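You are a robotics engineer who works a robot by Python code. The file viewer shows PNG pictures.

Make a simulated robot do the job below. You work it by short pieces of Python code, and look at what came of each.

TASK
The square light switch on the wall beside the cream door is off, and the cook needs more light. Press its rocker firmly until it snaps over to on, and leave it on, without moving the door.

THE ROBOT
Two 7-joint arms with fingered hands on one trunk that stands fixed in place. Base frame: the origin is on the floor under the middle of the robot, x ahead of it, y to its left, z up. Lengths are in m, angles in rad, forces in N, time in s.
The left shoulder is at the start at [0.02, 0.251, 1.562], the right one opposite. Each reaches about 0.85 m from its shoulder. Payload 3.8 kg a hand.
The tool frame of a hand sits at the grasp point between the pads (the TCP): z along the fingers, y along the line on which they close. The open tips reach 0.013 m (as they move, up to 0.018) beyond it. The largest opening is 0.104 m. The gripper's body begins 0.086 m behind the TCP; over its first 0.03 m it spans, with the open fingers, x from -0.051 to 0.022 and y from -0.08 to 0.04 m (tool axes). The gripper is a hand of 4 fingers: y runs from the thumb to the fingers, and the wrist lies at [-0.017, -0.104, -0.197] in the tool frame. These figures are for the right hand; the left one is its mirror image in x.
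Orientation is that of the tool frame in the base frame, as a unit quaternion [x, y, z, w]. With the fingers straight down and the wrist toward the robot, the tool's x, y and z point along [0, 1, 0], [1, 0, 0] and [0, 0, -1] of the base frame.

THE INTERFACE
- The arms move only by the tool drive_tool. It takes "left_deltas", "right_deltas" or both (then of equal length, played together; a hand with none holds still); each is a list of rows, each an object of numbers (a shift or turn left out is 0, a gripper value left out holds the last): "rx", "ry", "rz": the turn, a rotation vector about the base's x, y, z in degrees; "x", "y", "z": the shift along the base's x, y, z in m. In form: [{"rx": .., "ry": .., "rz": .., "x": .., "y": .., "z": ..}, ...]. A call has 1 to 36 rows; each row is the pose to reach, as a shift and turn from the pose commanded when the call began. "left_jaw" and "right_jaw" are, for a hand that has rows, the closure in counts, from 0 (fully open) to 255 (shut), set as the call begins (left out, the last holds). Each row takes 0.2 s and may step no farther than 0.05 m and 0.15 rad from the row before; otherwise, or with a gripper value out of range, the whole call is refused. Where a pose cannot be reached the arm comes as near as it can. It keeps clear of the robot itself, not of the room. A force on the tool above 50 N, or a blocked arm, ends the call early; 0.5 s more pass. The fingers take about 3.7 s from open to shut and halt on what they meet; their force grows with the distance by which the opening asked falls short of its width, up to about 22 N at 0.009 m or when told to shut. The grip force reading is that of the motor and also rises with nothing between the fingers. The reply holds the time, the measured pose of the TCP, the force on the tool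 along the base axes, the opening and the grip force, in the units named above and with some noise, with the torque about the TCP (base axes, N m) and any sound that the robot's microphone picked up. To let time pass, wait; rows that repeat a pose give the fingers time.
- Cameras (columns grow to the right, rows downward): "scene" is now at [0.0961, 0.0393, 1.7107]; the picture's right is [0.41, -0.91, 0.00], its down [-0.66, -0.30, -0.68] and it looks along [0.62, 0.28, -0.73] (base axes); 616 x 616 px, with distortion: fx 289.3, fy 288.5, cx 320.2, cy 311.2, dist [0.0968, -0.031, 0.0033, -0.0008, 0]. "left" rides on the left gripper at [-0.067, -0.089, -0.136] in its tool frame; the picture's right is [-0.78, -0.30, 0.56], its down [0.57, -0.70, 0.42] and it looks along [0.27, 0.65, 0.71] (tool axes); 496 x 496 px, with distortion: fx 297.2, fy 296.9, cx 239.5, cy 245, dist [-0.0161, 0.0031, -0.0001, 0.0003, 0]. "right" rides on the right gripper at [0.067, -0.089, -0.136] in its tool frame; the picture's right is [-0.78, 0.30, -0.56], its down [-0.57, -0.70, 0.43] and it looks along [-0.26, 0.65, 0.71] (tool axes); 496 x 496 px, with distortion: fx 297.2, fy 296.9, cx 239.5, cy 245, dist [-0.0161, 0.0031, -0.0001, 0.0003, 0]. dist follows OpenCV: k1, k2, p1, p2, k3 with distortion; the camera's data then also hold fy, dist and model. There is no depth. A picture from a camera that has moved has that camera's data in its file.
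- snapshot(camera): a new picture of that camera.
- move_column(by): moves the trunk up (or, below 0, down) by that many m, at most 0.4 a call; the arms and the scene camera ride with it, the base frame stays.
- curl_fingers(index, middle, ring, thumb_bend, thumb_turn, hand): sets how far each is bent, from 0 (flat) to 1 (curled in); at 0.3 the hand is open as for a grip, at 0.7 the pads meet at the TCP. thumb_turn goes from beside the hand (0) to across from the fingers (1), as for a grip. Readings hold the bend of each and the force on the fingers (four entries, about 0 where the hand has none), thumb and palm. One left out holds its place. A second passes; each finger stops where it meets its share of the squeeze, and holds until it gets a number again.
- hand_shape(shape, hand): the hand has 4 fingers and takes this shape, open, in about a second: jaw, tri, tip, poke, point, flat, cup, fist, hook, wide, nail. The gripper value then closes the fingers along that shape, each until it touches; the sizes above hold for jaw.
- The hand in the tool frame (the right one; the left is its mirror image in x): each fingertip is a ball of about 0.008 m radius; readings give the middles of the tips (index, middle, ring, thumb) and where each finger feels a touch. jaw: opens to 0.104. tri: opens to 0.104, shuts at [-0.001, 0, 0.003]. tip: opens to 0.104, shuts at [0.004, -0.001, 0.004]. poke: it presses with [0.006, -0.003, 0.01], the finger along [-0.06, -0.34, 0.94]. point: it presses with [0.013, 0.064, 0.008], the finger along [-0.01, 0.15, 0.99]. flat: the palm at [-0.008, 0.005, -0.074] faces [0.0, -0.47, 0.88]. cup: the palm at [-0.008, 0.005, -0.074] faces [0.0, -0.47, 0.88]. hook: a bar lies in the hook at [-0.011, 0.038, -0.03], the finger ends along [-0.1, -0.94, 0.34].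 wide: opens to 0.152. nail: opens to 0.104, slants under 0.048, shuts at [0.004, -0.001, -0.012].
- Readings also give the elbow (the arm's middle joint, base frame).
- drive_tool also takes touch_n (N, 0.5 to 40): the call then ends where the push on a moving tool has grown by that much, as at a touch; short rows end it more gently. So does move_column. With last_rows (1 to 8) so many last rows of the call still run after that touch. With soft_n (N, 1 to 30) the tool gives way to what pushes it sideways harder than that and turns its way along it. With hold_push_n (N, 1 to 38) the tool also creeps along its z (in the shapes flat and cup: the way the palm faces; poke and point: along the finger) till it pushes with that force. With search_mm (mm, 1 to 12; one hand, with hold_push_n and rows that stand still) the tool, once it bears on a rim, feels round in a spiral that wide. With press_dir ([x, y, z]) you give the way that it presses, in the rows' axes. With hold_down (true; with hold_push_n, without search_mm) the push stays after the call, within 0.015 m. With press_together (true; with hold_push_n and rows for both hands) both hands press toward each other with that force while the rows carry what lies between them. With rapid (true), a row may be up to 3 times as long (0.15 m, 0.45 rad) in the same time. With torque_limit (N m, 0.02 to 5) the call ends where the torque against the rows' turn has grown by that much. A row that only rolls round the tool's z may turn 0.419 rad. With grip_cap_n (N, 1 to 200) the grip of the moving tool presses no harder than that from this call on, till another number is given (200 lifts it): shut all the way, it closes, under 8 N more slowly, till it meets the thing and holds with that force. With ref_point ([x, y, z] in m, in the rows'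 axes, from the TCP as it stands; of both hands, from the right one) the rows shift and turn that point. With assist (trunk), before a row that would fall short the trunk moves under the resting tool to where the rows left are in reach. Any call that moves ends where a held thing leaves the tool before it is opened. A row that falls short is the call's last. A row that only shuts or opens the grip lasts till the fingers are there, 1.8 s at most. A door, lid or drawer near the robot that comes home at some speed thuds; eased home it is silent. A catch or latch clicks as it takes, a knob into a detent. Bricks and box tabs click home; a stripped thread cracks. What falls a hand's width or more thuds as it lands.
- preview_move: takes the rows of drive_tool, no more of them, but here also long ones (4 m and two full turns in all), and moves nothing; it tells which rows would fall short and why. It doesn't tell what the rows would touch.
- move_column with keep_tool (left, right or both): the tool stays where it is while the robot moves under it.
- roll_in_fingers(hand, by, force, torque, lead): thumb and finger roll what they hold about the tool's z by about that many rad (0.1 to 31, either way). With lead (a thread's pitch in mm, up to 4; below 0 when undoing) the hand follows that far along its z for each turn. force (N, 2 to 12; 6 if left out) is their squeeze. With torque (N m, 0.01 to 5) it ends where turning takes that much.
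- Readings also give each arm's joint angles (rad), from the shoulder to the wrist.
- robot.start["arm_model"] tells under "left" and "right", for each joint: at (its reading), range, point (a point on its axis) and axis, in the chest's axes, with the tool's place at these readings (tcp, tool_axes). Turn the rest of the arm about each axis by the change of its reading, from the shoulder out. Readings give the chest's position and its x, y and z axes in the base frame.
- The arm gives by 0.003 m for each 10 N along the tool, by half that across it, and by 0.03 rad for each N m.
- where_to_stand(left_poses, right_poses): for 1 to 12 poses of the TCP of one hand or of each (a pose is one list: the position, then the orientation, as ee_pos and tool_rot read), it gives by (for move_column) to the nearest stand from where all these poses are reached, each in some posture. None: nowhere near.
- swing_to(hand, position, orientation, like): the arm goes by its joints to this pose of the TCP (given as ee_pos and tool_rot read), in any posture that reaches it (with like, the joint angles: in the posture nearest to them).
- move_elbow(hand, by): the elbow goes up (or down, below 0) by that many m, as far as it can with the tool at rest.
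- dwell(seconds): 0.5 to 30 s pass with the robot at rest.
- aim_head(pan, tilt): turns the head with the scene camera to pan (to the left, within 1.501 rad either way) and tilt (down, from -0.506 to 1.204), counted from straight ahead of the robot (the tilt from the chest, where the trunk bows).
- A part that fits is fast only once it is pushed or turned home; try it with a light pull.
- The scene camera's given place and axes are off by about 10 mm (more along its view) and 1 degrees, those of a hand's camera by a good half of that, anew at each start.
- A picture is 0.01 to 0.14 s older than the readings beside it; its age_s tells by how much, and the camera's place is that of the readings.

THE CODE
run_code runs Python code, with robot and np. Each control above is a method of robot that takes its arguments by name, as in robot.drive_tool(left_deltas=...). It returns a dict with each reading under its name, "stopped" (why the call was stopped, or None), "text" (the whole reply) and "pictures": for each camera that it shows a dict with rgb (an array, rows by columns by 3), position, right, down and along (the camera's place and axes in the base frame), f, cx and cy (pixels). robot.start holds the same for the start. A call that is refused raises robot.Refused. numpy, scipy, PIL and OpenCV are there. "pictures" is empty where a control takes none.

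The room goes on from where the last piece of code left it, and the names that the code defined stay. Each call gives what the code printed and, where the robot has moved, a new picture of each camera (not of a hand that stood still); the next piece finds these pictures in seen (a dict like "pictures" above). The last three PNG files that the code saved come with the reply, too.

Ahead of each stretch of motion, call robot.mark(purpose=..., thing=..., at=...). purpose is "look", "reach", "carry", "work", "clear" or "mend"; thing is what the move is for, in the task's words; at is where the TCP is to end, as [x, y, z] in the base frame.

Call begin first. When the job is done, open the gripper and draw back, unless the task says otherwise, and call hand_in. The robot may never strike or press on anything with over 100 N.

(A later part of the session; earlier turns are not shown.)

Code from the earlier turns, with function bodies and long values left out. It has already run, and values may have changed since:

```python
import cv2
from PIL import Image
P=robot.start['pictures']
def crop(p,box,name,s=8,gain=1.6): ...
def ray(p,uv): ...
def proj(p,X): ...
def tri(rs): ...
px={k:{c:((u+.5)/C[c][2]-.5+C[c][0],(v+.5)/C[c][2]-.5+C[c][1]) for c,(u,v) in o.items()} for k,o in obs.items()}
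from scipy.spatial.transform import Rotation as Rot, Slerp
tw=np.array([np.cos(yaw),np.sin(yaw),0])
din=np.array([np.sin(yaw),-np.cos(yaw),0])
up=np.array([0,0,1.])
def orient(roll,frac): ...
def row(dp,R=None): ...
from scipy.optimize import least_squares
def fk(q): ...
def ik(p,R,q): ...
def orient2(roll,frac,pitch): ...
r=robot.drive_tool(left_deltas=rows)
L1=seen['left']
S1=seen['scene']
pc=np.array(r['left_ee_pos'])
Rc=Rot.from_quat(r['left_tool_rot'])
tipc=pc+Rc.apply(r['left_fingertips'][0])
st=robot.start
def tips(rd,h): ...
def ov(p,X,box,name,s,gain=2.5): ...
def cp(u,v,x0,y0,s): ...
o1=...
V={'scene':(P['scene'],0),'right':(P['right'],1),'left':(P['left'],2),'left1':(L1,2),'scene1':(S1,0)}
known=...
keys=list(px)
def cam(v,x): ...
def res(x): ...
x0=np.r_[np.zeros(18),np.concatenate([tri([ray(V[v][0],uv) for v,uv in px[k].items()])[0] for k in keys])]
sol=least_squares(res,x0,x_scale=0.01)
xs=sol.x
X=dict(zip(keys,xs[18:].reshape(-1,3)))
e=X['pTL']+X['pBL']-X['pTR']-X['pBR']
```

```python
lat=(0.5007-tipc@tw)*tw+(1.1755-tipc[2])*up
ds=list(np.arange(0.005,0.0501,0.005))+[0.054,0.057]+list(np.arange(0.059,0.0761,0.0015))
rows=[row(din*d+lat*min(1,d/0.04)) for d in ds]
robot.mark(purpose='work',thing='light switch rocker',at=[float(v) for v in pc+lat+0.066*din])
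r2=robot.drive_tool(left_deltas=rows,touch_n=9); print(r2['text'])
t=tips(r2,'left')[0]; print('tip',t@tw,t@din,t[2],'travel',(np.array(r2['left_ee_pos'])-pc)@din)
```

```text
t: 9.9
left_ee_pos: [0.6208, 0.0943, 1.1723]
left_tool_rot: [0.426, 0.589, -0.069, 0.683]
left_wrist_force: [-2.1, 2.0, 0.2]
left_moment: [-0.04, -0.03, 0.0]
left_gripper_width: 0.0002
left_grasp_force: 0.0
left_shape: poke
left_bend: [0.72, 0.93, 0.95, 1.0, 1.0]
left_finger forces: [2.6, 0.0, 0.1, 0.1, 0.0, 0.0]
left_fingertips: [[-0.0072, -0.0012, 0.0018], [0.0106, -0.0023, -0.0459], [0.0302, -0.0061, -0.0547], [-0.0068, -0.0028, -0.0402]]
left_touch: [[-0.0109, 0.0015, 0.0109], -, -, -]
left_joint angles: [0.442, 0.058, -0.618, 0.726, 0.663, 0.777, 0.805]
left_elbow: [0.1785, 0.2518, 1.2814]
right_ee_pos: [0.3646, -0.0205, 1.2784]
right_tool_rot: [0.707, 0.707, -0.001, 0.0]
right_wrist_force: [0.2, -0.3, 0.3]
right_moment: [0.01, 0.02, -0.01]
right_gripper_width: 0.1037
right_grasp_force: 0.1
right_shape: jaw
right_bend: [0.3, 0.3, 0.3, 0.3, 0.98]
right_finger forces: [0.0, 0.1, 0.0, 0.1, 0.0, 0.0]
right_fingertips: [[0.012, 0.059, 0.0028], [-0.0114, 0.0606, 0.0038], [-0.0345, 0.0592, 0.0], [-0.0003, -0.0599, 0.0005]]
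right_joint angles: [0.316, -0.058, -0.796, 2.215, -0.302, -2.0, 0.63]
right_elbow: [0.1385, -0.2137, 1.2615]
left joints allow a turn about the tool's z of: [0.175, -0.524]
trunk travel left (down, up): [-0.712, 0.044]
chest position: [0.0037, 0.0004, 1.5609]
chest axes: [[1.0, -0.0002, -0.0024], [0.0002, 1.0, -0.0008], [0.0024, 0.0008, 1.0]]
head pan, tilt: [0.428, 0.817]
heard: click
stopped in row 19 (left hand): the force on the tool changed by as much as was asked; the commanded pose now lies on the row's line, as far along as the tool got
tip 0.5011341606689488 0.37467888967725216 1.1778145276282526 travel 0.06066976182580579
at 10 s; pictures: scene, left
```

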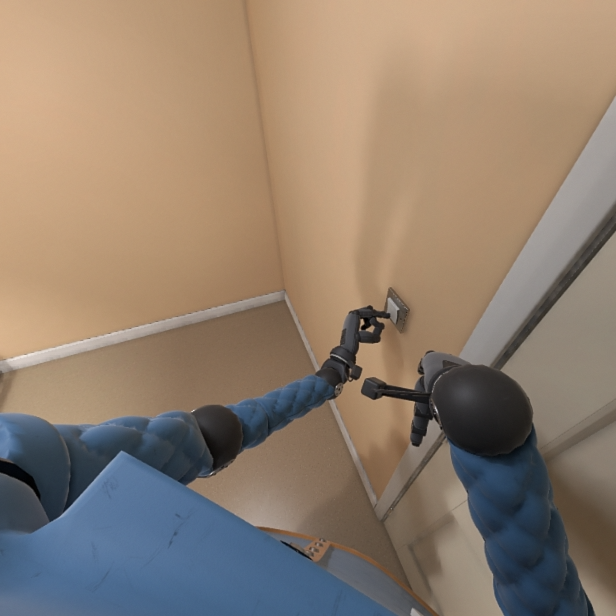

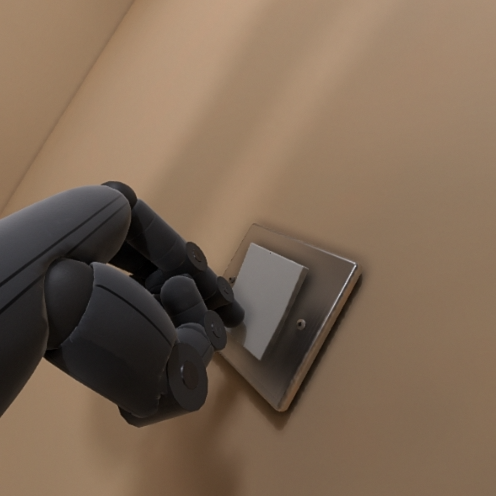

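```python
pe=np.array(r2['left_ee_pos'])
rows=[row(-din*d) for d in (0.01,0.03,0.06,0.09,0.11,0.12)]
pv=robot.preview_move(left_deltas=rows)['text']; print(pv)
if pv.startswith('every row'):
    robot.mark(purpose='clear',thing='light switch rocker',at=[float(v) for v in pe-0.12*din])
    r3=robot.drive_tool(left_deltas=rows); print(r3['stopped'],[l for l in r3['text'].split('\n') if 'heard' in l])
    r4=robot.hand_shape(shape='jaw',hand='left'); print(r4['text'])
    L2=robot.snapshot(camera='left')['pictures']['left']
    u=proj(cam((L2,2),xs),(X['sL']+X['sR'])/2)[0].astype(int)
    crop(L2,(u[0]-70,u[1]-70,u[0]+75,u[1]+75),'a.png',6,1.6)
```

```text
every row is in reach
left fingertips at the last pose, as now bent (base frame): [[0.535, 0.172, 1.177], [0.503, 0.21, 1.164], [0.5, 0.221, 1.146], [0.502, 0.199, 1.179]]
None []
t: 12.5
left_ee_pos: [0.537, 0.1766, 1.1723]
left_tool_rot: [0.426, 0.589, -0.07, 0.683]
left_wrist_force: [-0.3, 0.4, -0.5]
left_moment: [0.0, 0.0, 0.01]
left_gripper_width: 0.0943
left_grasp_force: 0.0
left_shape: jaw
left_bend: [0.33, 0.33, 0.36, 0.36, 0.98]
left_finger forces: [0.1, 0.0, 0.0, 0.1, 0.0, 0.0]
left_fingertips: [[-0.0119, 0.055, 0.0043], [0.0108, 0.0564, 0.0037], [0.0342, 0.0517, 0.002], [0.0007, -0.0566, 0.0016]]
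left_joint angles: [0.113, 0.318, -0.531, 1.223, 0.705, 0.682, 0.773]
left_elbow: [0.0787, 0.3348, 1.2557]
right_ee_pos: [0.3657, -0.0197, 1.2781]
right_tool_rot: [0.707, 0.707, -0.001, 0.0]
right_wrist_force: [0.2, -0.4, 0.2]
right_moment: [-0.02, 0.0, 0.02]
right_gripper_width: 0.1037
right_grasp_force: 0.1
right_shape: jaw
right_bend: [0.3, 0.3, 0.3, 0.3, 0.98]
right_finger forces: [0.0, 0.0, 0.0, 0.0, 0.1, 0.0]
right_fingertips: [[0.012, 0.059, 0.0028], [-0.0114, 0.0606, 0.0038], [-0.0345, 0.0592, 0.0], [-0.0003, -0.0599, 0.0005]]
right_joint angles: [0.316, -0.058, -0.796, 2.213, -0.302, -2.0, 0.63]
right_elbow: [0.1385, -0.2137, 1.2615]
trunk travel left (down, up): [-0.712, 0.044]
chest position: [0.0038, 0.0003, 1.5609]
chest axes: [[1.0, 0.0, -0.0024], [0.0, 1.0, -0.0007], [0.0024, 0.0007, 1.0]]
head pan, tilt: [0.428, 0.817]
at 13 s; pictures: scene, left, a.png
```

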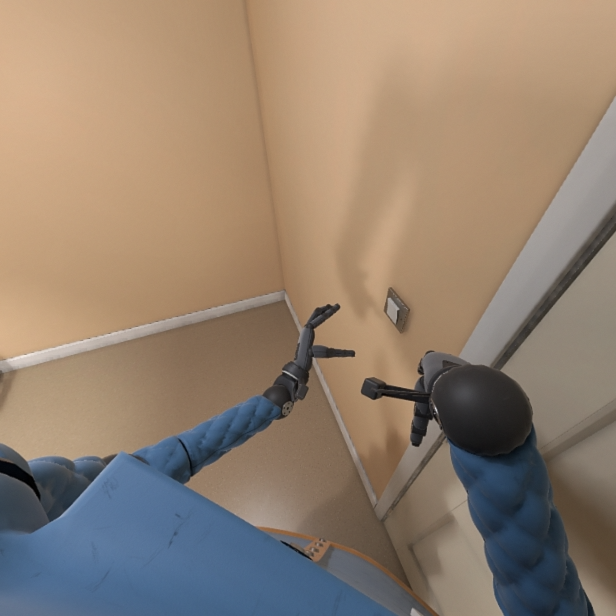

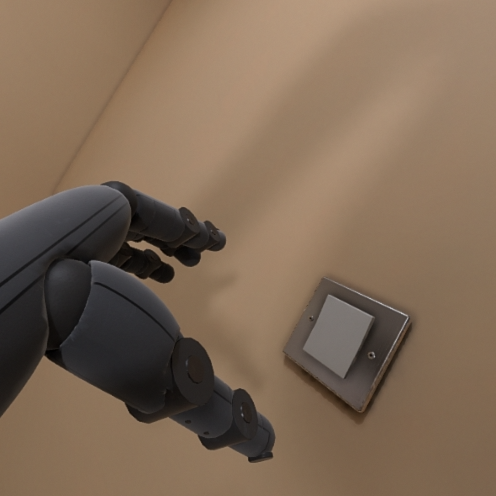

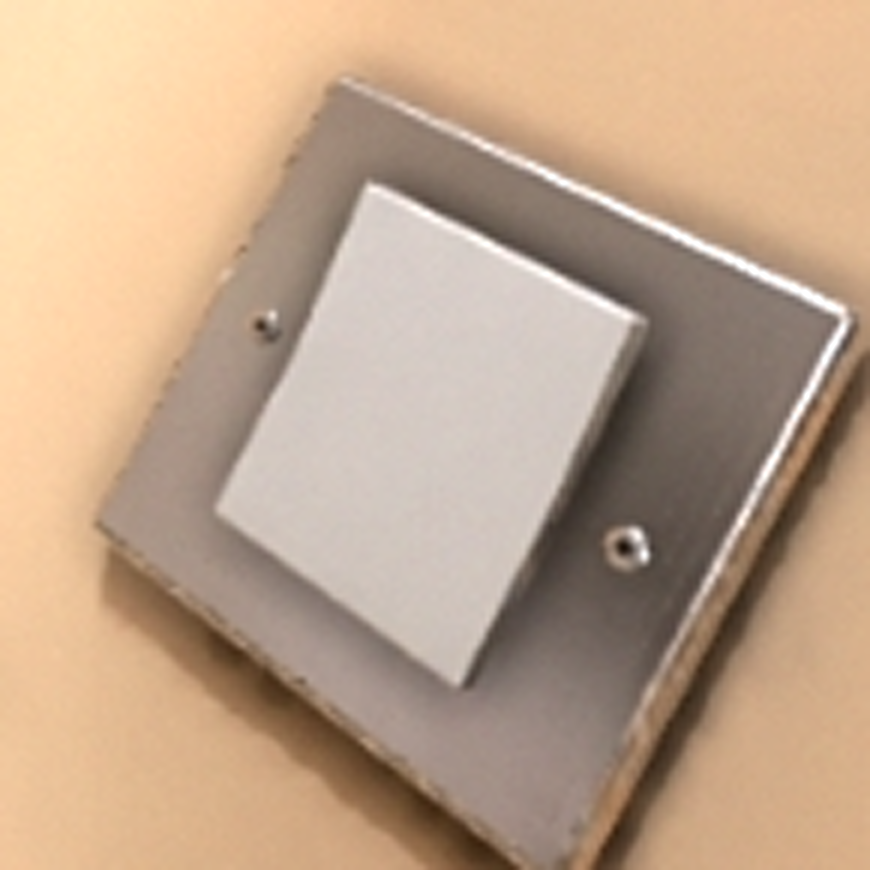

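Request:
hand_in()

```text
Handed in.
```

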